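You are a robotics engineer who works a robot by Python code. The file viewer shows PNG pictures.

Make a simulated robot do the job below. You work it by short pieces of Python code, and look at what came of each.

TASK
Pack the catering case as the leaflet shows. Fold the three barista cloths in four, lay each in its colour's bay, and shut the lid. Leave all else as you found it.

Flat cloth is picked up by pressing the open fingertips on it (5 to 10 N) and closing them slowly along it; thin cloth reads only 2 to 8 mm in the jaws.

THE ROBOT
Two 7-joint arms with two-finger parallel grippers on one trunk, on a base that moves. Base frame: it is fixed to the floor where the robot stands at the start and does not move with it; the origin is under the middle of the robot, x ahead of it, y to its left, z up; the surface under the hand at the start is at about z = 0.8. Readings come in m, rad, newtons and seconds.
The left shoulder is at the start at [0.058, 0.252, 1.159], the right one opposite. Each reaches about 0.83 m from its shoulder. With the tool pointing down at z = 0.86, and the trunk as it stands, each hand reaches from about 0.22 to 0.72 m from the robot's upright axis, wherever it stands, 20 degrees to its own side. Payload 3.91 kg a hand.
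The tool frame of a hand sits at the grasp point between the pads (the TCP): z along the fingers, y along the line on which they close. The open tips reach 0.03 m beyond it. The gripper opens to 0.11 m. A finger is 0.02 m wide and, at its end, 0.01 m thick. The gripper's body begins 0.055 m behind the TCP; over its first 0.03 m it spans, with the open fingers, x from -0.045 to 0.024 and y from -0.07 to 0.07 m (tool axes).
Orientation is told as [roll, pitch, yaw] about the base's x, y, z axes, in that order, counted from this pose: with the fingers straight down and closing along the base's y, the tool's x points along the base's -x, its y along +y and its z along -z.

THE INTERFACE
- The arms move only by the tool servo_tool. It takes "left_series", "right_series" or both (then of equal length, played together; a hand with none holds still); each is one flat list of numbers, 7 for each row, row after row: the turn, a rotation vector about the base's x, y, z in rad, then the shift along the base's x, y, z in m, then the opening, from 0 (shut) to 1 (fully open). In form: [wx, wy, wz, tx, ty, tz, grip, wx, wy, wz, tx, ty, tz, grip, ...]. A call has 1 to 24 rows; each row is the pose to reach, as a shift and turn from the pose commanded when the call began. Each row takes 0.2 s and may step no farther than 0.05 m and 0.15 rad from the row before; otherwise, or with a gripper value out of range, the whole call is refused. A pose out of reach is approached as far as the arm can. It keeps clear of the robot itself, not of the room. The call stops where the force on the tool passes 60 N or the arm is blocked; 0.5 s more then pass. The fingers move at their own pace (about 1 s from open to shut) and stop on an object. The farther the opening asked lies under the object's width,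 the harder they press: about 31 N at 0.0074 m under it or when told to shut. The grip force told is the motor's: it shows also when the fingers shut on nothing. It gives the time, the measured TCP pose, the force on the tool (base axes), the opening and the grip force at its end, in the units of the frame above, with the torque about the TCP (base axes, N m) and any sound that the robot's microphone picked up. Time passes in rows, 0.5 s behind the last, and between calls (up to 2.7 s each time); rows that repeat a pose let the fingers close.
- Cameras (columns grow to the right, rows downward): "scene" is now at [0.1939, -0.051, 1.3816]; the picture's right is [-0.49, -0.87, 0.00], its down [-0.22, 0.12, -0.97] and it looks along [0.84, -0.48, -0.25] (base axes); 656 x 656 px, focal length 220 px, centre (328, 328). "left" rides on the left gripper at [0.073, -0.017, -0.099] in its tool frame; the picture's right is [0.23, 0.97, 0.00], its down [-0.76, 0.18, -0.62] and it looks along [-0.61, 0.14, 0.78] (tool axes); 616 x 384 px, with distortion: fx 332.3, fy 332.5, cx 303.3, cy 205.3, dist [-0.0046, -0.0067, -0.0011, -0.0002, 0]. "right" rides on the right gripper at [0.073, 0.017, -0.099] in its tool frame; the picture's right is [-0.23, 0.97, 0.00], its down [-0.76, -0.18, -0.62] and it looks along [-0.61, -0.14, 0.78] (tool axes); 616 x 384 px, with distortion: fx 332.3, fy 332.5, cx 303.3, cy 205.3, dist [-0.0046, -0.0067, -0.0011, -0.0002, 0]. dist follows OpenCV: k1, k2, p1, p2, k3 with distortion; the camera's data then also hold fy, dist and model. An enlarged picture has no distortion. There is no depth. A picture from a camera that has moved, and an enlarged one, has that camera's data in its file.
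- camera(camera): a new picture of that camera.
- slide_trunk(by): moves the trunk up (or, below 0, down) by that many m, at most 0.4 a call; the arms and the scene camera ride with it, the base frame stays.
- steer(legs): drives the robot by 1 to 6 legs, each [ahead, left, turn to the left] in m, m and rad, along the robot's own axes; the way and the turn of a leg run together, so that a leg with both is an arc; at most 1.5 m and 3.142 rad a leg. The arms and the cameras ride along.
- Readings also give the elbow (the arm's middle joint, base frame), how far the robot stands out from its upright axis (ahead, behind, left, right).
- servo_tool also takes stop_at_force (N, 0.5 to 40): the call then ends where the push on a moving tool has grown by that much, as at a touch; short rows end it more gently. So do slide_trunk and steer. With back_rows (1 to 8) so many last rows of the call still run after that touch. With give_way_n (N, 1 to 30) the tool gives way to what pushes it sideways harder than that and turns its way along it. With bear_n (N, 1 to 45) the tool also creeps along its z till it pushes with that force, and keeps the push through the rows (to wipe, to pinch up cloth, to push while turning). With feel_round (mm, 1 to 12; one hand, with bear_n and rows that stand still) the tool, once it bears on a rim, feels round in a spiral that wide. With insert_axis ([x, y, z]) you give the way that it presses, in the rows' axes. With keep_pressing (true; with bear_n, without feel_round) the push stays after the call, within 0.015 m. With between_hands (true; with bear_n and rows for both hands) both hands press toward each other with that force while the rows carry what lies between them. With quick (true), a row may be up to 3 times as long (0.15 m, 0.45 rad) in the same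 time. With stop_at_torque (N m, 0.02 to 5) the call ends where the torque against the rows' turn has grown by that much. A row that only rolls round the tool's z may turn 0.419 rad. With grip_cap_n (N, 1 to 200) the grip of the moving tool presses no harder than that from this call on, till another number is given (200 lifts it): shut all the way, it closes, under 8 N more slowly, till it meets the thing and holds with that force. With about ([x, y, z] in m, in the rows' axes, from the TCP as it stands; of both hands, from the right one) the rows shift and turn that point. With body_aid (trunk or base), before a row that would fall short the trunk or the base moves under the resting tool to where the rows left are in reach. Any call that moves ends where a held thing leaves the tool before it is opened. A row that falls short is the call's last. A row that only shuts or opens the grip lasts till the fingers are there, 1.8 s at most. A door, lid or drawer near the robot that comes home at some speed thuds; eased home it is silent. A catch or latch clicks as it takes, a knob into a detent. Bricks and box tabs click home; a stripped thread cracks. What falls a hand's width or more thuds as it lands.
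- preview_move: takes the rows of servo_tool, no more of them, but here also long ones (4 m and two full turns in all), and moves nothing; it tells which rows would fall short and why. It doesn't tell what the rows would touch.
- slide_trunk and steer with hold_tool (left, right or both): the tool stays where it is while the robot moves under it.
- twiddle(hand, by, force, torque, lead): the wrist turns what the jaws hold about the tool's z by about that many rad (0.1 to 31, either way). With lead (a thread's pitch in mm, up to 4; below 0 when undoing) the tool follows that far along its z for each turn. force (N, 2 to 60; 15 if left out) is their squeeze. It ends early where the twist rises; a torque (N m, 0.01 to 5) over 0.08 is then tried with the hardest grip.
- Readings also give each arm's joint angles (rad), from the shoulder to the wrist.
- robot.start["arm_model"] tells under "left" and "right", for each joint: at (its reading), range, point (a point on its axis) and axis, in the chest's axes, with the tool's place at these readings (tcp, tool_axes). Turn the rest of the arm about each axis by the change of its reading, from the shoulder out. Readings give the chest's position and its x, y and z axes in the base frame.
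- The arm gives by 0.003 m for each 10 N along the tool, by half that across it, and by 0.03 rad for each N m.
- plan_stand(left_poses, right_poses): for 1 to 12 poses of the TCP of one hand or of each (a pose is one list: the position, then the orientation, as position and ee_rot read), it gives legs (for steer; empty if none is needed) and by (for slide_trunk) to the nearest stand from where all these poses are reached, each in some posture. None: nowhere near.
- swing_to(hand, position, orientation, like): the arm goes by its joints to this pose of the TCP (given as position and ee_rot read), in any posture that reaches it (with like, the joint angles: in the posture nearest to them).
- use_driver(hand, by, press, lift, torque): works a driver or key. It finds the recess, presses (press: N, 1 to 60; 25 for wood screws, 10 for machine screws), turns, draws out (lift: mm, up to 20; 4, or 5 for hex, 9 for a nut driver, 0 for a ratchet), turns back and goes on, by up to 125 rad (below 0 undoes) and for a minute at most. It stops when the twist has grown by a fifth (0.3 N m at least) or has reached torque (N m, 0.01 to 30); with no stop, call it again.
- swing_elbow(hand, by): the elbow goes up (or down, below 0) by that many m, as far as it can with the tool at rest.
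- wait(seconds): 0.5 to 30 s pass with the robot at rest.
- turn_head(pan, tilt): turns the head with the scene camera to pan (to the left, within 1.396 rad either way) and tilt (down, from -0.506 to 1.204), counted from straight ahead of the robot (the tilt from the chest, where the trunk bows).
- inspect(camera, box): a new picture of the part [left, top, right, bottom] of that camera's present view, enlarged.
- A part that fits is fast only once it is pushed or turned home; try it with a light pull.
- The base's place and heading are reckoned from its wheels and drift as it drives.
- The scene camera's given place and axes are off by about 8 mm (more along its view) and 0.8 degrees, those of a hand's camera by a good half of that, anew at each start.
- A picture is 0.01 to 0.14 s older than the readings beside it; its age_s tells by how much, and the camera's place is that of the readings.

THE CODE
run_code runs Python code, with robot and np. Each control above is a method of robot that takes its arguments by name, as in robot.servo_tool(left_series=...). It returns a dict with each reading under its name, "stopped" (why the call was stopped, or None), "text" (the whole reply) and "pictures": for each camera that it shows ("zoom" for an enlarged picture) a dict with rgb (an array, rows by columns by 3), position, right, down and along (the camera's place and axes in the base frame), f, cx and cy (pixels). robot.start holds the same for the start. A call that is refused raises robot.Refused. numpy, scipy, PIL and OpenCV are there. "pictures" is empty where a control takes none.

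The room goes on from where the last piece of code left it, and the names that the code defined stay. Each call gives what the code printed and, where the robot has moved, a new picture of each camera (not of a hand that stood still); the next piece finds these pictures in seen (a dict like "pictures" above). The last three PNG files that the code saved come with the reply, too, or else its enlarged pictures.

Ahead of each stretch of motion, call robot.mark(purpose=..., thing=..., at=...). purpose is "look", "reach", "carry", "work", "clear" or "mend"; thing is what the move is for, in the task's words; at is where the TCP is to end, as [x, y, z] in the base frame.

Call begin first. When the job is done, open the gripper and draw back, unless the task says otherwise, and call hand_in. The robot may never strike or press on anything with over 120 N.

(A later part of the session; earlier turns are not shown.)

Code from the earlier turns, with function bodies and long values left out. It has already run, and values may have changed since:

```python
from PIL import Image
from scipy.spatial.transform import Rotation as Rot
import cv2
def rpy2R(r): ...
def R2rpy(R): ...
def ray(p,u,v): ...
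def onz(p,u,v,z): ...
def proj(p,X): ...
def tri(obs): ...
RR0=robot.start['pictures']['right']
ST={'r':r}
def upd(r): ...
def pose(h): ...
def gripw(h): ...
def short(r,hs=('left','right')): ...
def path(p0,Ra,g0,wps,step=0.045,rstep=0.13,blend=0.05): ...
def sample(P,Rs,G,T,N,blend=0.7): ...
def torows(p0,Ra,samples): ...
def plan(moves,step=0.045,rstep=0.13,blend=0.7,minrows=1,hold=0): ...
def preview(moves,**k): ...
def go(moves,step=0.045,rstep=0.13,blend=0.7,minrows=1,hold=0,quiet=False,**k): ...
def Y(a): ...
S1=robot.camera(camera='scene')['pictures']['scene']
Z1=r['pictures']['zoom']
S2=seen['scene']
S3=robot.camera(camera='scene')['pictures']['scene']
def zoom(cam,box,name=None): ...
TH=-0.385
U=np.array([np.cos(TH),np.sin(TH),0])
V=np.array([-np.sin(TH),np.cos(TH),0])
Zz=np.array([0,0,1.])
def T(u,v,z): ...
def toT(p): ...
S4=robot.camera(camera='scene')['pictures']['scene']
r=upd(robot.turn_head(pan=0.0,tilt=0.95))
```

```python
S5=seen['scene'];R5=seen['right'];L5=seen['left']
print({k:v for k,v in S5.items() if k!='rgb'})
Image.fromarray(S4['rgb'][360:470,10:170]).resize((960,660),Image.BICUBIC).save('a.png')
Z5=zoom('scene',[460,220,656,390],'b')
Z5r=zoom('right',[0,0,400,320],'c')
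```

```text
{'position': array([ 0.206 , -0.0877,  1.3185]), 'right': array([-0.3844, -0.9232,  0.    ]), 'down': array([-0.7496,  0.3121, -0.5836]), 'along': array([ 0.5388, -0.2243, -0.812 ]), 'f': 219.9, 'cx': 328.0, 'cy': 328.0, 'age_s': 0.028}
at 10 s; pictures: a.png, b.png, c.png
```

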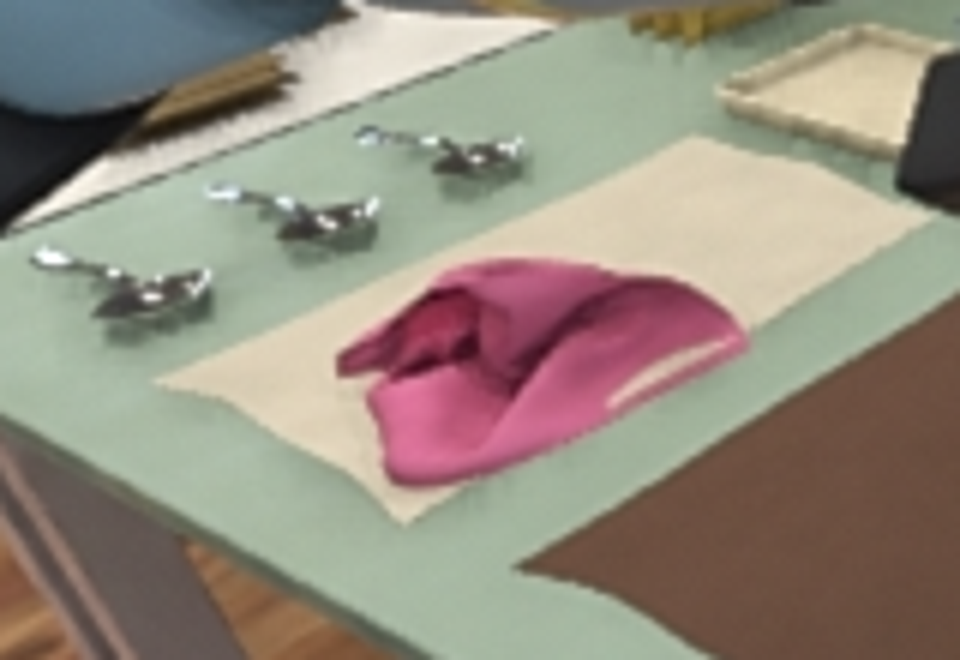

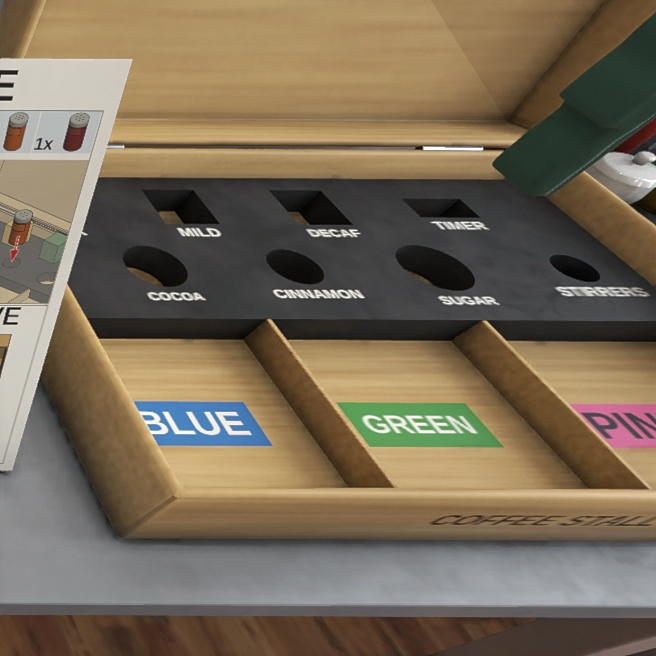

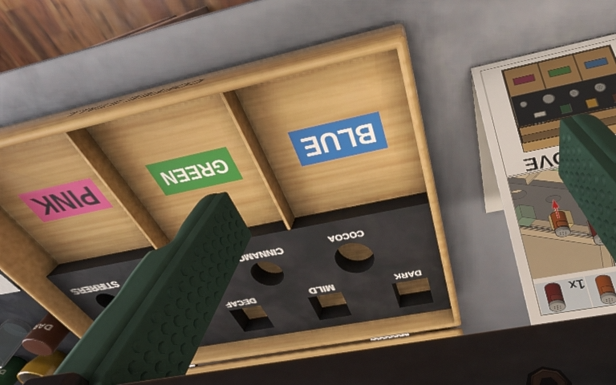

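```python
def basepose():
    x,y,th=ST['r']['robot x, y, heading']; return np.array([x,y,0.]),th
def B(a,l,z):
    o,th=basepose(); return o+np.array([a*np.cos(th)-l*np.sin(th),a*np.sin(th)+l*np.cos(th),z])
def prev_abs(h,poses,pr=True):
    p0,Ra=pose(h)
    t=robot.preview_move(**{h+'_series':torows(p0,Ra,[(np.array(p),R,1.0) for p,R in poses])})['text']
    if pr: print(t)
    return t
th=basepose()[1]
for z in (0.78,0.70,0.88):
  for l in (0.0,-0.1):
    Rr=rpy2R([0,0.9,th])
    xs=np.arange(0.30,-0.12,-0.02)
    print(z,l,end=' ')
    prev_abs('right',[(B(0.36,-0.25,z+0.1),Y(th)),(B(0.34,l,z),Rr)]+[(B(x,l,z),Rr) for x in xs])
print(dict(zip(range(3,30),np.round(xs,2))))
```

```text
0.78 0.0 right hand would fall short: row 2, 3, 4, 5, 6, 7, 8, 9, 10, 11, 12, 13, 14, 15, 16, 17, 18, 19, 20, 21, 22, 23 (row 2: joint 1, 2 at its end (1 is at the shoulder); short by 0.158 m and 0.524 rad; no clear posture reaches the last pose from here; it does with the base -0.141 m ahead and 0.141 to the left; with body_aid the robot looks for a place from which the rows are in reach)
0.78 -0.1 right hand would fall short: row 2, 3, 4, 5, 6, 7, 8, 9, 10, 11, 12, 13, 14, 15, 16, 17, 18, 19, 20, 21, 22, 23 (row 2: joint 1, 2 at its end (1 is at the shoulder); short by 0.079 m and 0.384 rad; no clear posture reaches the last pose from here; it does with the base 0.141 m ahead and 0.141 to the left; with body_aid the robot looks for a place from which the rows are in reach)
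0.7 0.0 right hand would fall short: row 2, 3, 4, 5, 6, 7, 8, 9, 10, 11, 12, 13, 14, 15, 16, 17, 18, 19, 20, 21, 22, 23 (row 2: joint 1, 2 at its end (1 is at the shoulder); short by 0.192 m and 0.628 rad; no clear posture reaches the last pose from here; it does with the base -0.141 m ahead and 0.141 to the left; with body_aid the robot looks for a place from which the rows are in reach)
0.7 -0.1 right hand would fall short: row 2, 3, 4, 5, 6, 7, 8, 9, 10, 11, 12, 13, 14, 15, 16, 17, 18, 19, 20, 21, 22, 23 (row 2: joint 1, 2 at its end (1 is at the shoulder); short by 0.112 m and 0.559 rad; no clear posture reaches the last pose from here; it does with the base -0.1 m ahead and 0.0 to the left; with body_aid the robot looks for a place from which the rows are in reach)
0.88 0.0 right hand would fall short: row 2, 3, 4, 5, 6, 7, 8, 9, 10, 11, 12, 13, 14, 15, 16, 17, 18, 19, 20, 21, 22, 23 (row 2: joint 1, 2 at its end (1 is at the shoulder); short by 0.132 m and 0.436 rad; no clear posture reaches the last pose from here; it does with the base 0.1 m ahead and 0.0 to the left and the trunk moved by -0.3; with body_aid the robot looks for a place from which the rows are in reach)
0.88 -0.1 right hand would fall short: row 2, 3, 4, 5, 6, 7, 8, 9, 10, 11, 12, 13, 14, 15, 16, 17, 18, 19, 20, 21, 22, 23 (row 2: joint 1, 2 at its end (1 is at the shoulder); short by 0.05 m and 0.244 rad; no clear posture reaches the last pose from here; it does with the base 0.1 m ahead and 0.0 to the left and the trunk moved by -0.3; with body_aid the robot looks for a place from which the rows are in reach)
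{3: np.float64(0.3), 4: np.float64(0.28), 5: np.float64(0.26), 6: np.float64(0.24), 7: np.float64(0.22), 8: np.float64(0.2), 9: np.float64(0.18), 10: np.float64(0.16), 11: np.float64(0.14), 12: np.float64(0.12), 13: np.float64(0.1), 14: np.float64(0.08), 15: np.float64(0.06), 16: np.float64(0.04), 17: np.float64(0.02), 18: np.float64(-0.0), 19: np.float64(-0.02), 20: np.float64(-0.04), 21: np.float64(-0.06), 22: np.float64(-0.08), 23: np.float64(-0.1)}
at 10 s; pictures: scene
```

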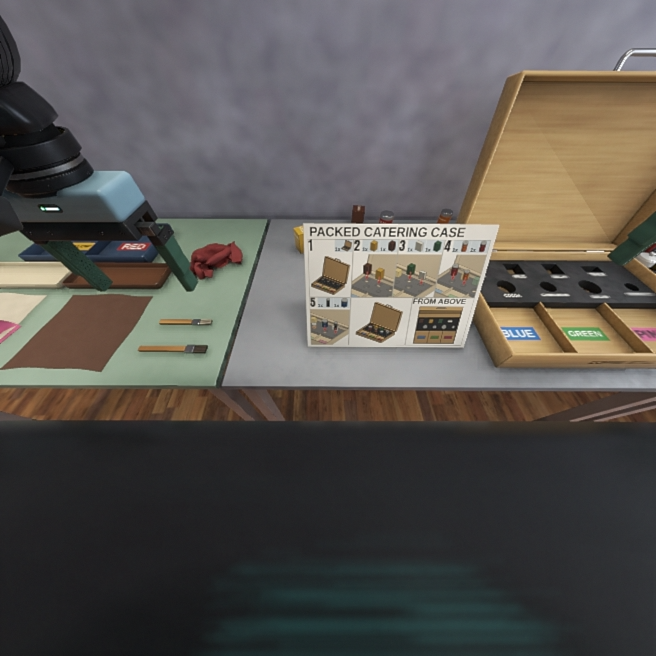

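```python
for h,sg in (('right',-1),('left',1)):
 for z in (0.80,0.70):
  for yaw in (0,-sg*1.2):
    Rr=rpy2R([0,0.0,th+yaw])
    xs=np.arange(0.30,-0.12,-0.02)
    print(h,z,yaw,end=' ')
    t=prev_abs(h,[(B(0.36,sg*0.25,z+0.1),Rr),(B(0.34,sg*0.03,z),Rr)]+[(B(x,sg*0.03,z),Rr) for x in xs],False)
    i=t.find('(row'); print(t[i:i+100])
```

```text
right 0.8 0 (row 2: joint 1, 2 at its end (1 is at the shoulder); short by 0.108 m and 0.0 rad; the last pose is
right 0.8 1.2 (row 2: joint 1, 2 at its end (1 is at the shoulder); short by 0.108 m and 0.0 rad; no clear posture
right 0.7 0 (row 2: joint 1, 2 at its end (1 is at the shoulder); short by 0.157 m and 0.0 rad; no clear posture
right 0.7 1.2 (row 2: joint 1, 2 at its end (1 is at the shoulder); short by 0.157 m and 0.0 rad; no clear posture
left 0.8 0 (row 11: the arm would meet the robot's body; short by 0.014 m and 0.0 rad; the last pose is in reac
left 0.8 -1.2 (row 12: the arm would meet the robot's body; short by 0.007 m and 0.0 rad; no clear posture reaches
left 0.7 0 (row 14: the arm would meet the robot's body; short by 0.023 m and 0.0 rad; no clear posture reaches
left 0.7 -1.2 (row 14: the arm would meet the robot's body; short by 0.004 m and 0.0 rad; no clear posture reaches
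at 10 s; pictures: scene
```

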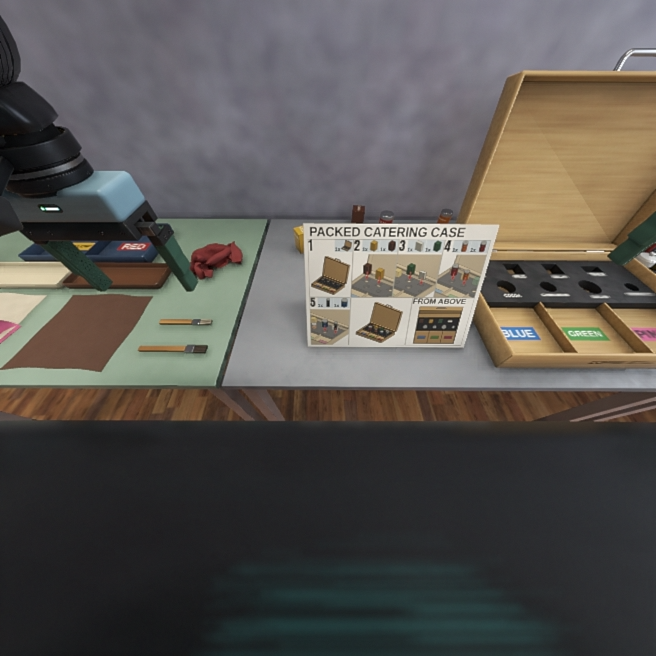

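```python
AM=robot.start['arm_model']
def fk(h,q,chest=None):
    m=AM[h];Rc=np.eye(3);tc=np.zeros(3);pts=[];axs=[]
    for i in range(7):
        p=Rc@np.array(m['point'][i])+tc;a=Rc@np.array(m['axis'][i]);a/=np.linalg.norm(a)
        pts.append(p);axs.append(a)
        Rj=Rot.from_rotvec(a*(q[i]-m['at'][i])).as_matrix()
        Rc=Rj@Rc;tc=Rj@(tc-p)+p
    tcp=Rc@np.array(m['tcp'])+tc;Rt=Rc@np.array(m['tool_axes']).T
    if chest is None: chest=(np.array(ST['r']['chest position']),np.array(ST['r']['chest axes']).T)
    c,C=chest
    return C@tcp+c,C@Rt,np.array(pts)@C.T+c,np.array(axs)@C.T
for h in('left','right'):
    p,Rt,pts,_=fk(h,ST['r'][h+'_joint angles']);print(p,ST['r'][h+'_position'],R2rpy(Rt),pts[3],ST['r'][h+'_elbow'],pts[1],pts[5],pts[6])
TH=-0.391
U=np.array([np.cos(TH),np.sin(TH),0]);V=np.array([-np.sin(TH),np.cos(TH),0])
def tt(n,obs):
    X,e=tri(obs);print(n,toT(X),e);return X
tt('case FL top',[(Z5,177,496),(Z5r,402,28),(S1,523,527)])
tt('case FL bottom',[(Z5,122,538),(S1,523,548)])
tt('cocoa',[(Z5,155,266),(Z5r,354,258)])
tt('cinn',[(Z5,295,266),(Z5r,268,274)])
tt('mild',[(Z5,181,207),(Z5r,331,306)])
tt('decaf',[(Z5,311,207),(Z5r,254,318)])
tt('blueTL',[(Z5,243,402),(Z5r,303,168)])
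tt('blueBR',[(Z5,272,446),(Z5r,288,132)])
tt('lid top left',[(S5,523,71),(S4,611,299),(S1,418,304)])
tt('lid top left back',[(S5,508,78),(S4,593,299),(S1,410,304)])
for n,(u,v) in dict(e1=(100,386),e2=(600,388),b1=(269,219),b2=(440,220),c=(222,386)).items(): print(n,toT(onz(S5,u,v,0.8)))
for n,(u,v) in dict(dark=(412,291),stirr=(105,300)).items(): print(n,toT(onz(Z5r,u,v,0.85)))
for n,(u,v) in dict(timer=(443,207),sugar=(435,268),stirr=(574,267)).items(): print(n,toT(onz(Z5,u,v,0.85)))
```

```text
[0.5012 0.0604 1.1293] [0.5017, 0.0605, 1.1292] [-0.001   0.0006 -0.3933] [0.4711 0.356  1.2353] [0.4705, 0.3576, 1.2328] [0.1886 0.1928 1.1628] [0.5014 0.0606 1.3193] [0.5014 0.0605 1.2643]
[ 0.25   -0.5759  1.1669] [0.2497, -0.5755, 1.166] [ 0.0008 -0.0013 -0.3953] [-0.0561 -0.5643  1.3174] [-0.0576, -0.5657, 1.3148] [-0.0051 -0.2724  1.1628] [ 0.2498 -0.5759  1.357 ] [ 0.2499 -0.5759  1.3019]
case FL top [ 0.4566 -0.4259  0.8747] [array([ 7. , 10.9]), array([10. , 16.2]), array([4.9, 3.6])]
case FL bottom [ 0.6313 -0.7269  0.4529] [array([1.1, 1.6]), array([-0.7, -0.8])]
cocoa [ 0.7255 -0.5647  0.8316] [array([1.6, 5.8]), array([1.7, 3.5])]
cinn [ 0.7279 -0.7003  0.8289] [array([2.2, 5.7]), array([1.8, 3.3])]
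mild [ 0.811  -0.6304  0.8321] [array([0.6, 4.1]), array([0.9, 2.4])]
decaf [ 0.8131 -0.7655  0.8291] [array([1.1, 4.8]), array([1.2, 2.7])]
blueTL [ 0.5847 -0.5902  0.8083] [array([4.5, 6.6]), array([2.9, 4.2])]
blueBR [ 0.5368 -0.5878  0.8109] [array([7.7, 9. ]), array([4.6, 5.9])]
lid top left [ 1.0067 -0.462   1.2516] [array([1.1, 0.2]), array([ 1.3, -0.2]), array([-1.2,  0.1])]
lid top left back [ 1.1461 -0.5095  1.2276] [array([ 0.7, -0.1]), array([ 0.3, -0.8]), array([-0.4,  0.6])]
e1 [0.4242 0.5533 0.8   ]
e2 [ 0.4148 -0.6636  0.8   ]
b1 [1.203  0.2602 0.8   ]
b2 [ 1.1916 -0.5086  0.8   ]
c [0.4231 0.2555 0.8   ]
dark [ 0.7847 -0.4946  0.85  ]
stirr [ 0.6969 -0.9475  0.85  ]
timer [ 0.7945 -0.8643  0.85  ]
sugar [ 0.7105 -0.7977  0.85  ]
stirr [ 0.7113 -0.9245  0.85  ]
at 10 s; pictures: none, as the robot has not moved
```

```python
robot.mark(purpose='reach',thing='boxes behind the leaflet',at=[0.50,0.06,1.22])
r=upd(robot.slide_trunk(by=0.09));short(r);print(r['chest axes'],r['stands out'])
S6=robot.camera(camera='scene')['pictures']['scene']
h='left';sg=1
for z in (0.80,0.72,0.66):
  for l in (0.03,0.12,0.2):
    Rr=rpy2R([0,0.0,th])
    xs=np.arange(0.30,-0.12,-0.02)
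    t=prev_abs(h,[(B(0.33,sg*0.25,z+0.1),Rr),(B(0.32,l,z),Rr)]+[(B(x,l,z),Rr) for x in xs],False)
    i=t.find('(row'); print(z,l,t[i:i+90] if i>0 else t)
```

```text
left: p=[0.5031 0.0592 1.2158] rpy=[-0.005  0.007 -0.392] F=[-0.1, 0.7, -0.1] T=[0.03, 0.01, 0.01] w=0.1097 gf=0.0 q=[1.7, 0.841, -1.105, 1.901, -1.403, 2.009, -2.046] el=[0.452, 0.3336, 1.2736]
right: p=[ 0.2525 -0.5774  1.2525] rpy=[ 0.001  0.008 -0.394] F=[0.8, 0.4, -0.2] T=[-0.01, 0.03, -0.01] w=0.1099 gf=0.1 q=[-0.267, 2.225, 0.456, 1.632, 2.168, -1.517, 0.321] el=[-0.0534, -0.5296, 1.443]
t=11.8 base=[0.038, -0.0135, -0.391] chest=[0.0256, -0.012, 1.2621] trunk=[-0.513, 0.001] stopped=None
[[0.9154, -0.3809, -0.1301], [0.3842, 0.9232, 0.0001], [0.12, -0.0501, 0.9915]] [0.46, 0.28, 0.559, 0.585]
0.8 0.03 (row 11: the arm would meet the robot's body; short by 0.018 m and 0.0 rad; the last pose 
0.8 0.12 (row 11: the arm would meet the robot's body; short by 0.018 m and 0.0 rad; the last pose 
0.8 0.2 (row 11: the arm would meet the robot's body; short by 0.013 m and 0.0 rad; the last pose 
0.72 0.03 (row 12: the arm would meet the robot's body; short by 0.008 m and 0.0 rad; no clear postu
0.72 0.12 (row 14: the arm would meet the robot's body; short by 0.019 m and 0.0 rad; no clear postu
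0.72 0.2 (row 15: joint 3, 5 at its end (1 is at the shoulder); short by 0.021 m and 0.017 rad; no 
0.66 0.03 (row 14: the arm would meet the robot's body; short by 0.007 m and 0.0 rad; no clear postu
0.66 0.12 (row 13: the arm would meet the robot's body; short by 0.012 m and 0.0 rad; no clear postu
0.66 0.2 (row 14: joint 5 at its end (1 is at the shoulder); short by 0.011 m and 0.017 rad; no cle
at 12 s; pictures: scene, right, left
```

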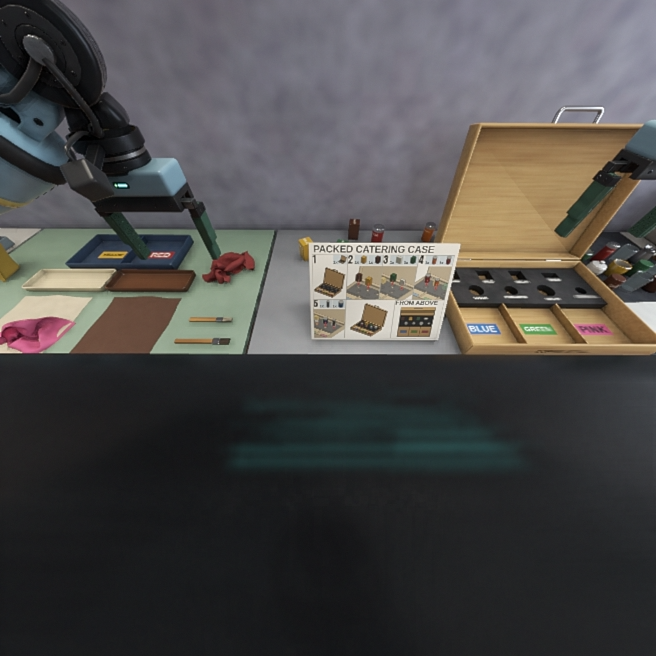

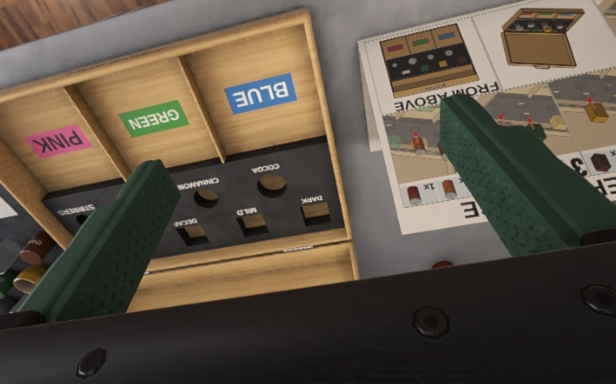

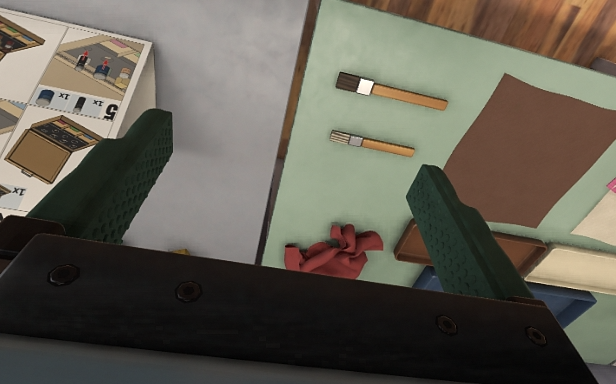

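```python
S6=seen['scene'];R6=seen['right'];L6=seen['left']
Z6=zoom('scene',[0,280,110,380],'a')
Z6b=zoom('scene',[440,230,656,370],'b')
Z6r=zoom('right',[30,0,380,290],'c')
```

```text
at 12 s; pictures: a.png, b.png, c.png
```

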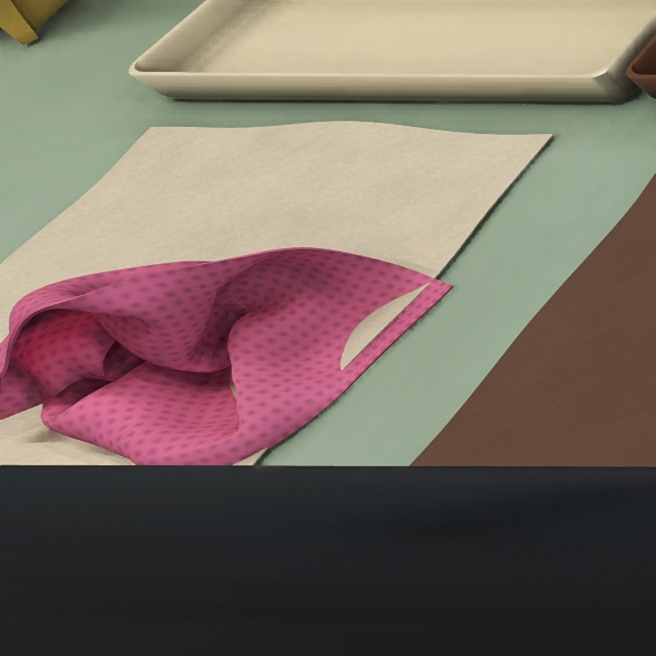

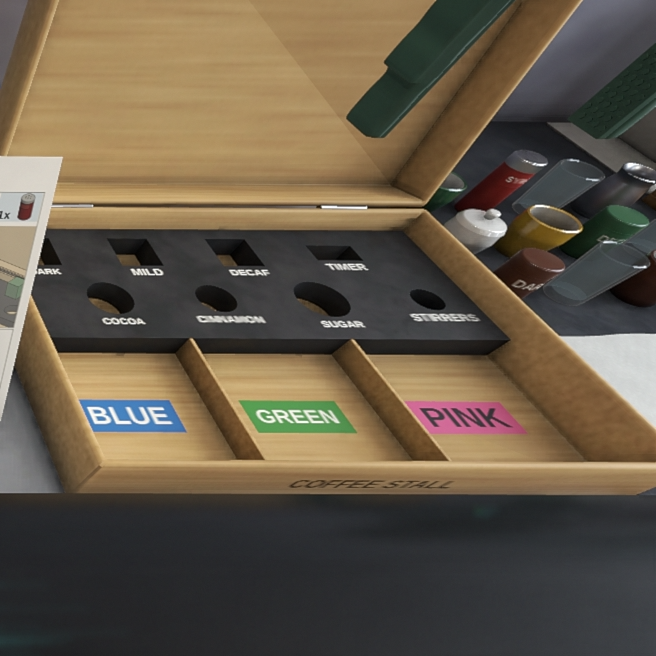

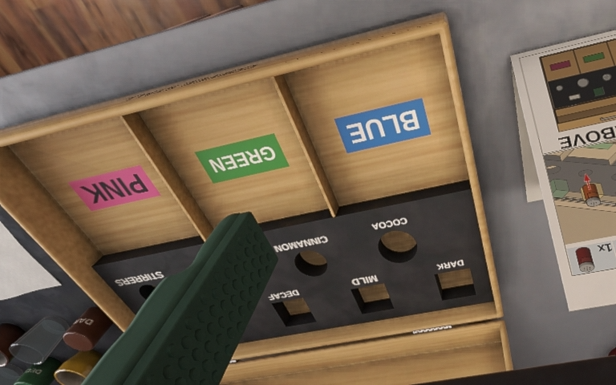

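```python
def leg_to(x,y,h):
    o,th=basepose();d=np.array([x,y])-o[:2]
    c,s=np.cos(th),np.sin(th);d=np.array([c*d[0]+s*d[1],-s*d[0]+c*d[1]])
    a=(h-th+np.pi)%(2*np.pi)-np.pi
    M=np.eye(2) if abs(a)<1e-4 else np.array([[np.sin(a),-(1-np.cos(a))],[1-np.cos(a),np.sin(a)]])/a
    al=np.linalg.solve(M,d);return [float(al[0]),float(al[1]),float(a)]
def drive(u,v,rel,**k):
    p=T(u,v,0);t0=ST['r']['time']
    lg=leg_to(p[0],p[1],TH+rel)
    r=upd(robot.steer(legs=[lg],**k));short(r);print('leg',np.round(lg,3),'dt',r['time']-t0,'base uv',toT(basepose()[0]),'rel',basepose()[1]-TH);return r
robot.mark(purpose='reach',thing='MILD and DARK boxes',at=T(0.70,-0.26,1.216).tolist())
drive(0.25,-0.30,-0.5)
r=upd(robot.turn_head(pan=0.45,tilt=0.75))
```

```text
left: p=[ 0.5625 -0.5324  1.2179] rpy=[-0.001  0.002 -0.905] F=[-0.5, 0.7, 1.1] T=[0.0, -0.03, -0.04] w=0.1097 gf=0.0 q=[1.703, 0.843, -1.105, 1.902, -1.403, 2.009, -2.044] el=[0.6519, -0.2682, 1.2719]
right: p=[ 0.0337 -0.9664  1.2548] rpy=[ 0.002  0.002 -0.901] F=[0.6, 0.2, 0.5] T=[0.02, -0.02, -0.01] w=0.1099 gf=0.0 q=[-0.262, 2.224, 0.456, 1.634, 2.166, -1.518, 0.323] el=[-0.2102, -0.7762, 1.4444]
t=14.9 base=[0.1206, -0.3757, -0.908] chest=[0.1106, -0.3641, 1.2617] trunk=[-0.512, 0.002] stopped=None
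leg [ 0.281 -0.243 -0.5  ] dt 3.0999999999999996 base uv [ 0.2547 -0.3014  0.    ] rel -0.517
at 16 s; pictures: scene, right, left
```

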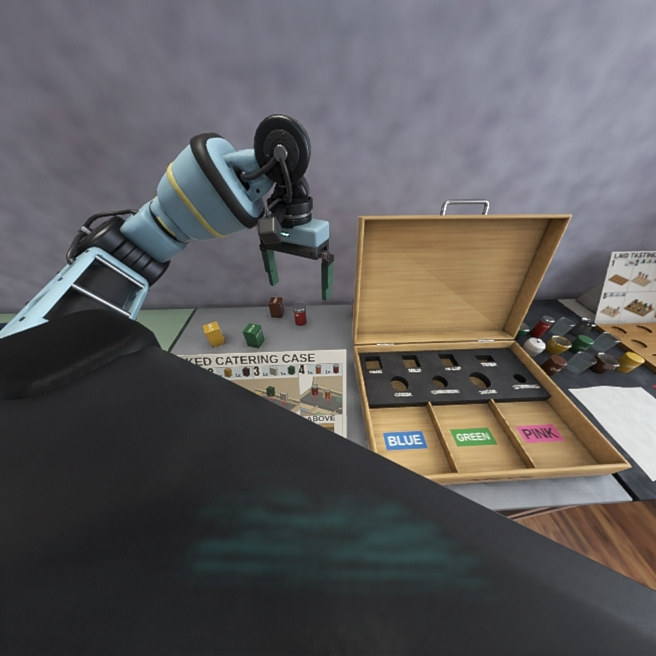

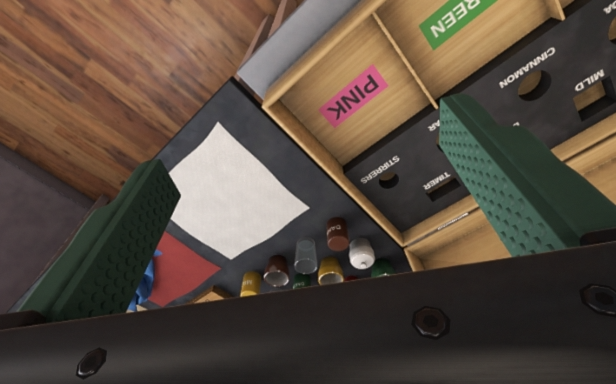

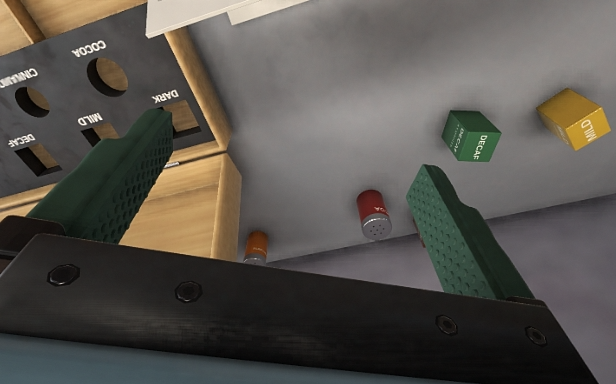

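```python
S7=seen['scene'];R7=seen['right'];L7=seen['left']
Z7a=zoom('scene',[190,260,360,380],'a')
Z7b=zoom('scene',[500,240,656,400],'b')
Z7r=zoom('right',[100,150,420,350],'c')
```

```text
at 16 s; pictures: a.png, b.png, c.png
```

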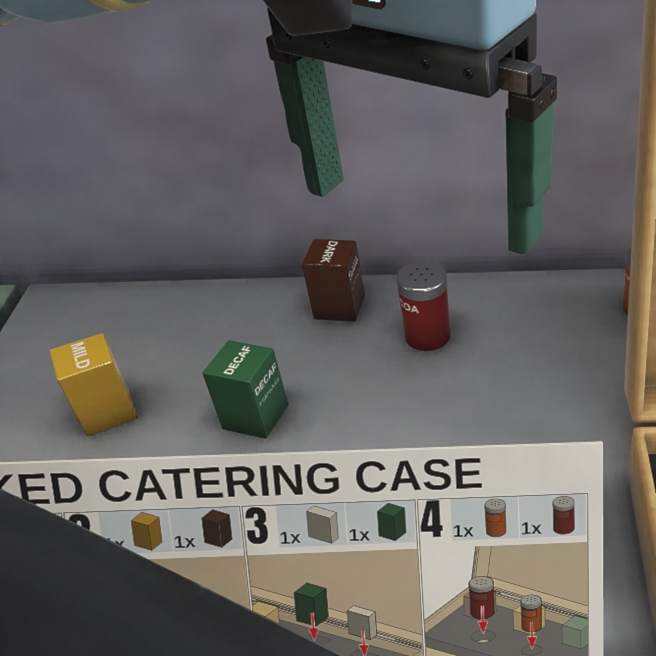

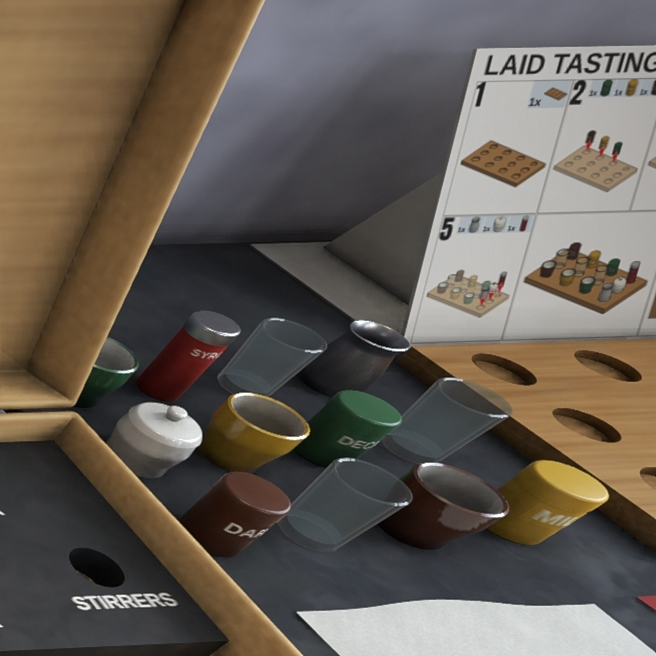

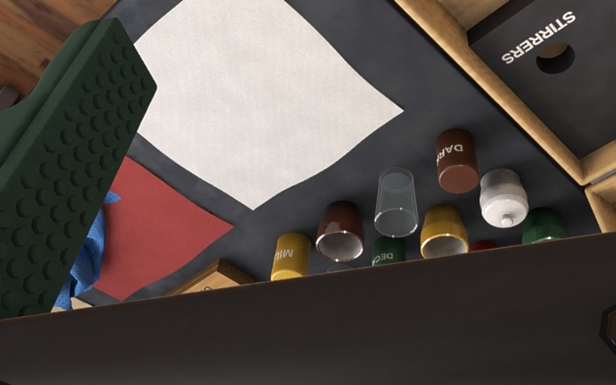

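```python
Z7l=zoom('left',[340,60,616,260],'a')
Z7l2=zoom('left',[0,0,290,200],'b')
Z7c=zoom('scene',[345,320,560,450],'c')
```

```text
at 16 s; pictures: a.png, b.png, c.png
```

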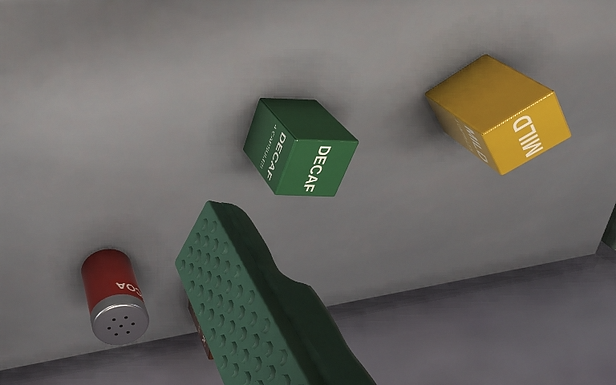

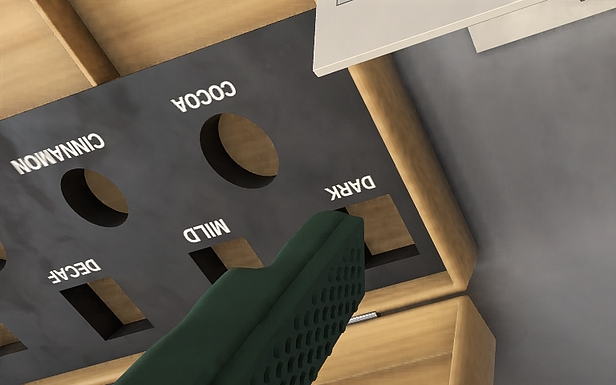

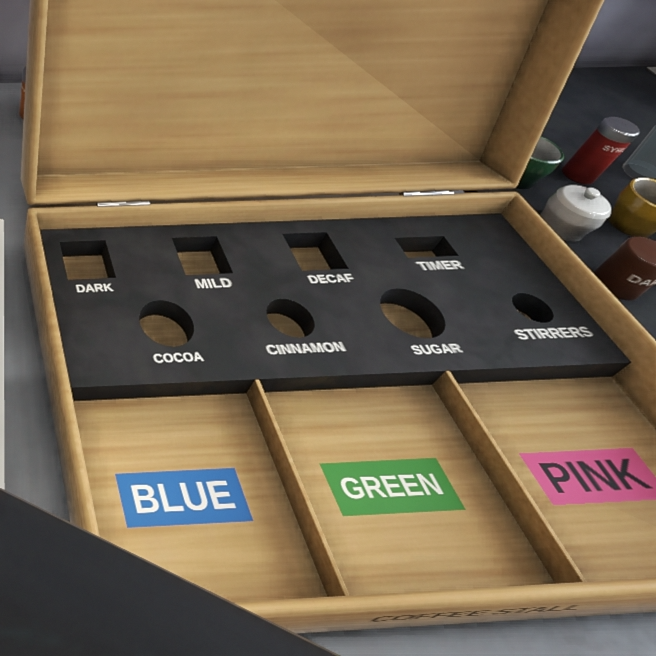

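```python
from scipy.optimize import least_squares
from scipy.sparse import lil_matrix
CAL={c:np.zeros(6) for c in('scene','left','right')}
def cor(p,cam,cal=None,stand=None):
    c=CAL[cam] if cal is None else cal
    M=np.array([p['right'],p['down'],p['along']]).T
    u_,_,vt=np.linalg.svd(M);M=u_@vt
    pos=np.array(p['position'])+M@c[3:];M=M@Rot.from_rotvec(c[:3]).as_matrix()
    if stand is not None:
        Rz=Rot.from_rotvec([0,0,stand[2]]).as_matrix();pos=Rz@pos+[stand[0],stand[1],0];M=Rz@M
    q=dict(p);q.update(position=pos,right=M[:,0],down=M[:,1],along=M[:,2]);return q
def gray(p): return cv2.cvtColor(np.ascontiguousarray(p['rgb']),cv2.COLOR_RGB2GRAY)
sift=cv2.SIFT_create(contrastThreshold=0.02,enable_precise_upscale=True) if 'enable_precise_upscale' in (cv2.SIFT_create.__doc__ or '') else cv2.SIFT_create(contrastThreshold=0.02)
print(cv2.__version__)
def nrm(p,uv):
    uv=np.array(uv,float).reshape(-1,2)
    fx=p['f'];fy=p.get('fy',fx)
    if p.get('dist') is not None and np.any(np.array(p['dist'])!=0):
        K=np.array([[fx,0,p['cx']],[0,fy,p['cy']],[0,0,1]]);return cv2.undistortPoints(uv[:,None],K,np.array(p['dist'],float))[:,0]
    return (uv-[p['cx'],p['cy']])/[fx,fy]
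def ba(views,tracks,nst,zs={},verbose=True,prior_stand=(0.005,0.005,0.01)):
    """views: name->(pic,cam,stand); tracks: name->list of (view,u,v); zs: name->(z,sigma) ; stand 0 is fixed"""
    cams=['scene','left','right'];vn=list(views);tn=list(tracks)
    vi=[];ti=[];xy=[];w=[]
    for j,n in enumerate(tn):
        for v,a,b in tracks[n]:
            vi.append(vn.index(v));ti.append(j);xy.append(nrm(views[v][0],[a,b])[0]);w.append(min(views[v][0]['f'],700))
    vi=np.array(vi);ti=np.array(ti);xy=np.array(xy);w=np.array(w)
    X0=np.array([tri([(cor(views[v][0],views[v][1]),a,b) for v,a,b in tracks[n]])[0] if len(tracks[n])>1 else onz(cor(views[tracks[n][0][0]][0],views[tracks[n][0][0]][1]),*tracks[n][0][1:],zs[n][0]) for n in tn])
    sg=np.concatenate([[0.009]*3+[0.005,0.005,0.008]]+[[0.005]*3+[0.003,0.003,0.0045]]*2+[list(prior_stand)]*(nst-1)+[[0.0012]*3+[0.0005]*3]*len(vn))
    n0=len(sg);nv0=18+3*(nst-1)
    zi=np.array([tn.index(n) for n in zs],int);zv=np.array([zs[n][0] for n in zs]);zsg=np.array([zs[n][1] for n in zs])
    def cams_of(x):
        out=[]
        for k,v in enumerate(vn):
            p,c,s=views[v];i=cams.index(c)
            out.append(cor(p,c,x[6*i:6*i+6]+x[nv0+6*k:nv0+6*k+6],None if s==0 else x[18+3*(s-1):18+3*s]))
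        return out
    def res(x):
        C=cams_of(x);X=x[n0:].reshape(-1,3)
        Pp=np.array([c['position'] for c in C]);M=np.array([[c['right'],c['down'],c['along']] for c in C])
        d=np.einsum('nij,nj->ni',M[vi],X[ti]-Pp[vi])
        e=(d[:,:2]/d[:,2:]-xy)*w[:,None]
        e=e/np.sqrt(np.sqrt(1+(e**2).sum(1,keepdims=True)/2.0))
        return np.concatenate([e.ravel(),x[:n0]/sg,(X[zi,2]-zv)/zsg if len(zi) else []])
    x0=np.concatenate([CAL[c] for c in cams]+[np.zeros(n0-18),X0.ravel()])
    s=least_squares(res,x0,x_scale=0.005,method='trf',max_nfev=40)
    x=s.x;X=x[n0:].reshape(-1,3);e=s.fun[:2*len(vi)].reshape(-1,2)
    cov=np.linalg.pinv(s.jac.T@s.jac);sd=np.sqrt(np.diag(cov))
    if verbose:
        print('rms',np.sqrt((e**2).mean()),'n',len(e))
        for i,c in enumerate(cams): print(c,x[6*i:6*i+6],'sd',sd[6*i:6*i+6])
        print('stands',x[18:nv0])
        for k in np.where(np.abs(e).max(1)>2)[0]: print('  bad',tn[ti[k]],vn[vi[k]],e[k])
    return {c:x[6*i:6*i+6] for i,c in enumerate(cams)},dict(zip(tn,X)),dict(zip(vn,cams_of(x)))
views=dict(Z7a=(Z7a,'scene',0),Z7c=(Z7c,'scene',0),Z7l=(Z7l,'left',0),Z7l2=(Z7l2,'left',0),R7=(R7,'right',0),Z7r=(Z7r,'right',0),Z7b=(Z7b,'scene',0),
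  Z6b=(Z6b,'scene',1),Z6r=(Z6r,'right',1),Z5=(Z5,'scene',1),Z5r=(Z5r,'right',1))
tr=dict(
mNL=[('Z7a',58,378),('Z7l',555,91)],mNR=[('Z7a',113,362),('Z7l',483,134)],mFR=[('Z7a',104,334),('Z7l',502,176)],mFL=[('Z7a',51,346),('Z7l',571,136)],
mbNL=[('Z7a',88,435),('Z7l',486,55)],mbNR=[('Z7a',136,419),('Z7l',425,94)],
dN=[('Z7a',252,384),('Z7l',296,140)],dL=[('Z7a',204,373),('Z7l',358,141)],dF=[('Z7a',227,340),('Z7l',335,196)],dR=[('Z7a',274,349),('Z7l',275,195)],
dbN=[('Z7a',266,437),('Z7l',260,98)],dbL=[('Z7a',220,425),('Z7l',316,99)],dbR=[('Z7a',289,402),('Z7l',243,148)],
cocoa=[('Z7a',422,273),('Z7l',121,325)],
pkNL=[('Z7c',67,280),('Z7l2',389,194),('Z6r',469,268)],pkFL=[('Z7c',61,241),('Z7l2',419,254),('Z6r',475,296)],pkNR=[('Z7c',116,278),('Z6r',436,273)],pkFR=[('Z7c',106,240),('Z6r',443,300)],
pmNL=[('Z7c',185,275),('Z7l2',244,237),('Z6b',121,266),('Z5',161,224),('Z6r',384,282)],pmNR=[('Z7c',233,273),('Z7l2',188,252),('Z6b',163,266),('Z5',219,224),('Z6r',352,288)],
pmFL=[('Z7c',172,238),('Z6b',107,239),('Z5',142,190),('Z6r',394,308)],pmFR=[('Z7c',217,236),('Z6b',146,239),('Z5',197,190),('Z6r',363,313)],
pdNL=[('Z7c',303,270),('Z7l2',112,276),('Z6b',223,266),('Z5',294,224),('Z6r',303,296)],pdNR=[('Z7c',350,268),('Z7l2',59,291),('Z6b',264,266),('Z5',353,224),('Z6r',272,302)],
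pdFR=[('Z7c',328,233),('Z7l2',105,341),('Z6b',244,239),('Z5',323,191),('Z6r',286,326)],pdFL=[('Z7c',283,234),('Z7l2',154,327),('Z6b',205,239),('Z5',269,191),('Z6r',316,321)],
ptFL=[('Z7c',396,238),('Z6b',306,245),('Z5',403,199)],ptFR=[('Z7c',444,236),('Z6b',349,245),('Z5',462,199),('R7',433,203)],ptNR=[('Z7c',460,256),('Z6b',362,260),('Z5',481,217),('R7',426,192)],ptNL=[('Z7c',409,258),('Z6b',318,260),('Z5',420,217)],
cocoap=[('Z7c',166,323),('Z7l2',240,150),('Z6b',110,299),('Z6r',397,245),('Z5',155,266),('Z5r',354,258)],
cinnp=[('Z7c',290,318),('Z7l2',95,197),('Z6b',216,299),('Z6r',312,262),('Z5',295,266),('Z5r',268,274),('R7',535,84)],
stirp=[('Z7c',532,308),('Z6b',428,299),('Z5',574,267),('Z7b',97,567),('Z7r',554,59)],
sugp=[('Z7c',412,313),('Z6b',322,300),('Z5',435,268)],
bFL=[('Z7c',116,473),('Z6r',431,133),('Z5r',387,147)],bFR=[('Z7c',236,468),('Z6b',169,400),('Z5',243,402),('Z6r',345,153),('Z5r',303,167)],bNR=[('Z7c',253,521),('Z6b',187,432),('Z5',272,446),('Z6r',334,119),('Z5r',288,132)],bNL=[('Z7c',126,528),('Z6r',424,98),('Z5r',380,111)],
gFL=[('Z7c',320,464),('Z6b',239,400),('Z5',336,402),('Z6r',288,166),('Z5r',242,179)],gFR=[('Z7c',435,458),('Z6b',332,401),('Z5',461,403),('Z6r',211,183),('Z5r',165,198),('R7',433,50)],gNR=[('Z7c',466,510),('Z6b',357,433),('Z5',504,447),('Z6r',195,151),('R7',418,25)],gNL=[('Z7c',342,516),('Z6b',259,432),('Z6r',274,133),('Z5r',226,147)],
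kFL=[('Z7c',519,453),('Z6b',403,401),('Z6r',159,195),('R7',388,86)],kNR=[('Z6b',527,434),('Z6r',70,181),('R7',320,108)],kFR=[('Z7c',633,448),('Z6b',495,402),('Z6r',90,211),('R7',335,128)],
foamFR=[('Z7c',629,364),('Z6b',509,339),('R7',344,176)],
)
zs={n:(0.8,0.003) for n in tr if n.startswith(('mb','db'))}
cal,X,VC=ba(views,tr,2,zs)
for n in X: print(n,toT(X[n]))
```

```text
4.12.0
rms 0.5506199370545715 n 161
scene [-0.0027  0.0052 -0.006  -0.0002  0.0074 -0.0068] sd [0.0039 0.0032 0.0029 0.0025 0.003  0.0032]
left [ 0.0015 -0.001   0.0029 -0.0002  0.0001 -0.0049] sd [0.0041 0.0036 0.0033 0.0023 0.0024 0.0028]
right [-0.0021 -0.0017  0.0001  0.0006  0.0024  0.0088] sd [0.0036 0.0034 0.003  0.0025 0.0025 0.0028]
stands [ 0.0029  0.0008 -0.0075]
  bad kFR Z6b [ 2.0196 -0.3371]
mNL [0.9356 0.0898 0.8806]
mNR [0.9604 0.0491 0.8763]
mFR [1.0075 0.0733 0.8723]
mFL [0.9756 0.1075 0.8845]
mbNL [0.938  0.0913 0.7993]
mbNR [0.9601 0.0485 0.7984]
dN [ 0.9291 -0.0849  0.8703]
dL [ 0.9396 -0.0415  0.8765]
dF [ 0.9887 -0.054   0.8733]
dR [ 0.9743 -0.1011  0.8724]
dbN [ 0.9232 -0.0876  0.8003]
dbL [ 0.9377 -0.0417  0.8009]
dbR [ 0.9673 -0.1037  0.8014]
cocoa [ 1.0642 -0.2445  0.8914]
pkNL [ 0.7734 -0.4739  0.843 ]
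pkFL [ 0.8251 -0.4751  0.8446]
pkNR [ 0.7605 -0.5205  0.8584]
pkFR [ 0.8144 -0.523   0.856 ]
pmNL [ 0.7727 -0.6038  0.8408]
pmNR [ 0.7699 -0.6551  0.8437]
pmFL [ 0.823  -0.6045  0.8429]
pmFR [ 0.8191 -0.6543  0.8469]
pdNL [ 0.771  -0.7346  0.8412]
pdNR [ 0.7689 -0.7857  0.8441]
pdFR [ 0.8217 -0.7883  0.8428]
pdFL [ 0.8226 -0.7356  0.8422]
ptFL [ 0.8082 -0.8624  0.8437]
ptFR [ 0.8069 -0.9186  0.8454]
ptNR [ 0.7772 -0.9167  0.846 ]
ptNL [ 0.7809 -0.8623  0.8427]
cocoap [ 0.7125 -0.5642  0.8425]
cinnp [ 0.7103 -0.6926  0.8446]
stirp [ 0.7083 -0.9542  0.8448]
sugp [ 0.7081 -0.8229  0.8448]
bFL [ 0.5773 -0.4824  0.8177]
bFR [ 0.5774 -0.5937  0.8147]
bNR [ 0.532  -0.5909  0.8167]
bNL [ 0.5322 -0.4792  0.8204]
gFL [ 0.5756 -0.6718  0.8163]
gFR [ 0.5749 -0.7805  0.8154]
gNR [ 0.5291 -0.779   0.8179]
gNL [ 0.5302 -0.6681  0.8197]
kFL [ 0.5733 -0.8597  0.8176]
kNR [ 0.5255 -0.9619  0.8212]
kFR [ 0.5714 -0.9679  0.8184]
foamFR [ 0.6426 -1.0066  0.8445]
at 16 s; pictures: none, as the robot has not moved
```

```python
CAL.update(cal)
def RT(yaw,tilt=0.,roll=0.): return rpy2R([roll,-tilt,TH+yaw])   # tilt>0: fingers lean forward
def chest_now(): return (np.array(ST['r']['chest position']),np.array(ST['r']['chest axes']).T)
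def chest_at(u,v,rel,x=-0.014,z=1.262,pitch=0.131):
    h=TH+rel;C=Rot.from_euler('z',h).as_matrix()
    return (T(u,v,0)+C@[x,0,z],C@Rot.from_euler('y',pitch).as_matrix())
def ik(h,p,R,q0,chest=None,it=60):
    lim=np.array(AM[h]['range']);q=np.array(q0,float)
    for _ in range(it):
        t,Rt,pts,ax=fk(h,q,chest)
        e=np.concatenate([p-t,0.2*Rot.from_matrix(R@Rt.T).as_rotvec()])
        if np.linalg.norm(e)<2e-4: break
        J=np.vstack([np.cross(ax,t-pts).T,0.2*ax.T])
        W=np.ones(7)
        for _ in range(2):
            dq=(W*((J*W).T@np.linalg.solve((J*W)@(J*W).T+1e-4*np.eye(6),e)))
            W=np.where(((q<=lim[:,0]+0.02)&(dq<0))|((q>=lim[:,1]-0.02)&(dq>0)),0.,W)
        dq*=min(1,0.3/max(1e-9,np.abs(dq).max()));q=np.clip(q+dq,lim[:,0]+0.01,lim[:,1]-0.01)
    return q,np.linalg.norm(e),pts
def segdist(A,Bp,P):
    d=Bp-A;t=np.clip((P-A)@d/(d@d),0,1);return np.linalg.norm(P-A-t[:,None]*d,axis=1).min()
LEAF=np.array([T(0.70-0.17*s,v,1.063-0.26*s) for v in np.linspace(-0.39,0.05,23) for s in np.linspace(0,1,8)])
LID=np.array([T(0.88+0.12*s+d,v,0.87+0.41*s) for v in np.linspace(-1.02,-0.44,20) for s in np.linspace(0,1,14) for d in(0,0.05)])
def clear(pts,obs=(LEAF,LID)):
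    return [round(min(segdist(pts[1],pts[3],O)-0.055,segdist(pts[3],pts[5],O)-0.06,segdist(pts[5],pts[6],O)-0.06),3) for O in obs]
rng=np.random.default_rng(0)
def allik(h,p,R,chest=None,n=25):
    lim=np.array(AM[h]['range']);out=[]
    for _ in range(n):
        q,e,pts=ik(h,p,R,rng.uniform(lim[:,0],lim[:,1]),chest)
        if e<1e-3: out.append((q,pts))
    return out
for q,pts in sorted(allik('left',T(0.8,-0.63,0.88),RT(-1.57,0.3),chest_at(0.3,-0.3,-0.7)),key=lambda s:s[1][3][2]): print(np.round(q,2),toT(pts[3]),clear(pts))
print()
for q,pts in sorted(allik('left',T(0.97,0.08,0.865),RT(0.55,0.3),chest_at(0.3,-0.3,-0.7)),key=lambda s:s[1][3][2]): print(np.round(q,2),toT(pts[3]),clear(pts))
for n,(u,v) in dict(FL=(312,239),FR=(358,240),NR=(353,265),NL=(304,264)).items(): print('dark',n,toT(onz(VC['Z7a'],u,v,0.875)))
print(toT(onz(VC['Z7a'],314,318,0.8)),toT(onz(VC['Z7a'],356,321,0.8)),'wall',toT(onz(VC['Z7a'],450,268,0.8)))
```

```text
[ 0.92 -0.18 -0.16  0.89  0.17 -1.46 -0.63] [ 0.6188 -0.3241  1.0516] [np.float64(-0.032), np.float64(0.057)]
[ 0.96 -0.07 -0.42  0.89 -2.74  1.42  2.64] [ 0.6448 -0.3071  1.0556] [np.float64(-0.052), np.float64(0.057)]
[ 1.45  0.18 -1.8   0.89  1.59 -0.91 -0.15] [ 0.7327 -0.2933  1.1713] [np.float64(0.029), np.float64(0.057)]
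[ 1.7   0.03 -2.48  0.89 -0.77  0.62  2.8 ] [ 0.7152 -0.3333  1.2354] [np.float64(0.06), np.float64(0.057)]
[ 1.72 -0.   -2.55  0.89  2.48 -0.6  -0.38] [ 0.7106 -0.3388  1.2405] [np.float64(0.062), np.float64(0.057)]

[ 0.29  0.48  0.89  1.4   0.07 -1.59  0.32] [ 0.6285 -0.0189  0.9818] [np.float64(-0.056), np.float64(0.417)]
[ 0.21  0.55  0.8   1.4   0.2  -1.58  0.42] [0.6219 0.0087 0.9887] [np.float64(-0.054), np.float64(0.427)]
[ 0.92  0.24  1.51  1.4  -0.68 -1.38 -0.34] [ 0.7099 -0.1732  1.0387] [np.float64(-0.044), np.float64(0.28)]
[ 1.12  0.25  1.7   1.4  -0.87 -1.24 -0.49] [ 0.7377 -0.1942  1.0823] [np.float64(-0.018), np.float64(0.255)]
[-0.2   0.98  0.41  1.4   0.78 -1.31  0.92] [0.6252 0.1259 1.0847] [np.float64(-0.004), np.float64(0.431)]
[1.21 0.26 1.79 1.4  2.19 1.16 2.59] [ 0.75   -0.1988  1.1052] [np.float64(0.006), np.float64(0.248)]
[1.41 0.33 1.99 1.4  2.   0.97 2.47] [ 0.7746 -0.1954  1.1604] [np.float64(0.061), np.float64(0.246)]
[1.55 0.4  2.13 1.4  1.87 0.82 2.39] [ 0.7878 -0.1817  1.1989] [np.float64(0.095), np.float64(0.255)]
[-0.58  1.44  0.16  1.4  -1.91  0.87 -1.91] [0.6783 0.1433 1.2117] [np.float64(0.065), np.float64(0.431)]
[ 1.58  1.58 -2.16  1.4  -1.8   0.75 -1.86] [0.6959 0.1316 1.2403] [np.float64(0.08), np.float64(0.431)]
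[ 1.48  1.58 -2.06  1.4   1.34 -0.75  1.28] [0.6961 0.1314 1.2406] [np.float64(0.081), np.float64(0.431)]
[ 0.74  1.58 -1.32  1.4   1.35 -0.74  1.28] [0.6972 0.1304 1.2422] [np.float64(0.081), np.float64(0.431)]
[ 0.32  1.58 -0.92  1.4   1.35 -0.73  1.28] [0.6979 0.1298 1.2433] [np.float64(0.082), np.float64(0.431)]
[-1.04  2.25 -0.48  1.4   0.46  0.14  2.99] [ 0.7865 -0.0292  1.3121] [np.float64(0.131), np.float64(0.401)]
[-1.04  2.24 -0.47  1.4  -2.7  -0.14 -0.13] [ 0.7864 -0.0287  1.3121] [np.float64(0.131), np.float64(0.401)]
[-1.03  2.24 -0.47  1.4  -2.77 -0.14 -0.07] [ 0.7856 -0.0261  1.3125] [np.float64(0.13), np.float64(0.403)]
[-1.02  2.23 -0.46  1.4  -2.84 -0.14 -0.01] [ 0.785  -0.0238  1.3128] [np.float64(0.13), np.float64(0.405)]
[-1.02  2.23 -0.46  1.4  -2.85 -0.14 -0.  ] [ 0.7849 -0.0236  1.3129] [np.float64(0.13), np.float64(0.405)]
[-0.98  2.17 -0.42  1.4   2.84 -0.14  0.51] [ 0.7792 -0.0056  1.3142] [np.float64(0.128), np.float64(0.417)]
dark FL [ 1.156 -0.116  0.875]
dark FR [ 1.1514 -0.1683  0.875 ]
dark NR [ 1.1043 -0.1669  0.875 ]
dark NL [ 1.109  -0.1131  0.875 ]
[ 1.1057 -0.1119  0.8   ] [ 1.0977 -0.1607  0.8   ] wall [ 1.1928 -0.268   0.8   ]
at 16 s; pictures: none, as the robot has not moved
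```

```python
import re
def first_short(t):
    m=re.search(r'\(row (\d+): ([^;]*); short by ([\d.]+) m',t)
    return (int(m[1]),m[2],float(m[3])) if m else None
th=basepose()[1]
for z in (0.68,):
  for ang in (0.3,0.6,0.9,1.2,1.5,1.9):
    for yaw in (ang+np.pi/2,):
        Rr=rpy2R([0,0,th+min(yaw,2.6)])
        rs=np.arange(0.36,-0.05,-0.02)
        t=prev_abs('left',[(B(0.42,0.3,1.0),rpy2R([0,0,th+0.8])),(B(0.38*np.cos(ang),0.38*np.sin(ang),z),Rr)]+[(B(r_*np.cos(ang),r_*np.sin(ang),z),Rr) for r_ in rs],False)
        f=first_short(t);print(z,ang,f, None if not f or f[0]<3 else round(rs[f[0]-3]+f[2],3))
```

```text
0.68 0.3 (18, "the arm would meet the robot's body", 0.008) 0.068
0.68 0.6 (18, "the arm would meet the robot's body", 0.02) 0.08
0.68 0.9 (16, "the arm would meet the robot's body", 0.02) 0.12
0.68 1.2 (9, 'joint 5 at its end (1 is at the shoulder)', 0.019) 0.259
0.68 1.5 (4, 'joint 5 at its end (1 is at the shoulder)', 0.005) 0.345
0.68 1.9 (2, 'joint 5 at its end (1 is at the shoulder)', 0.216) None
at 16 s; pictures: scene
```

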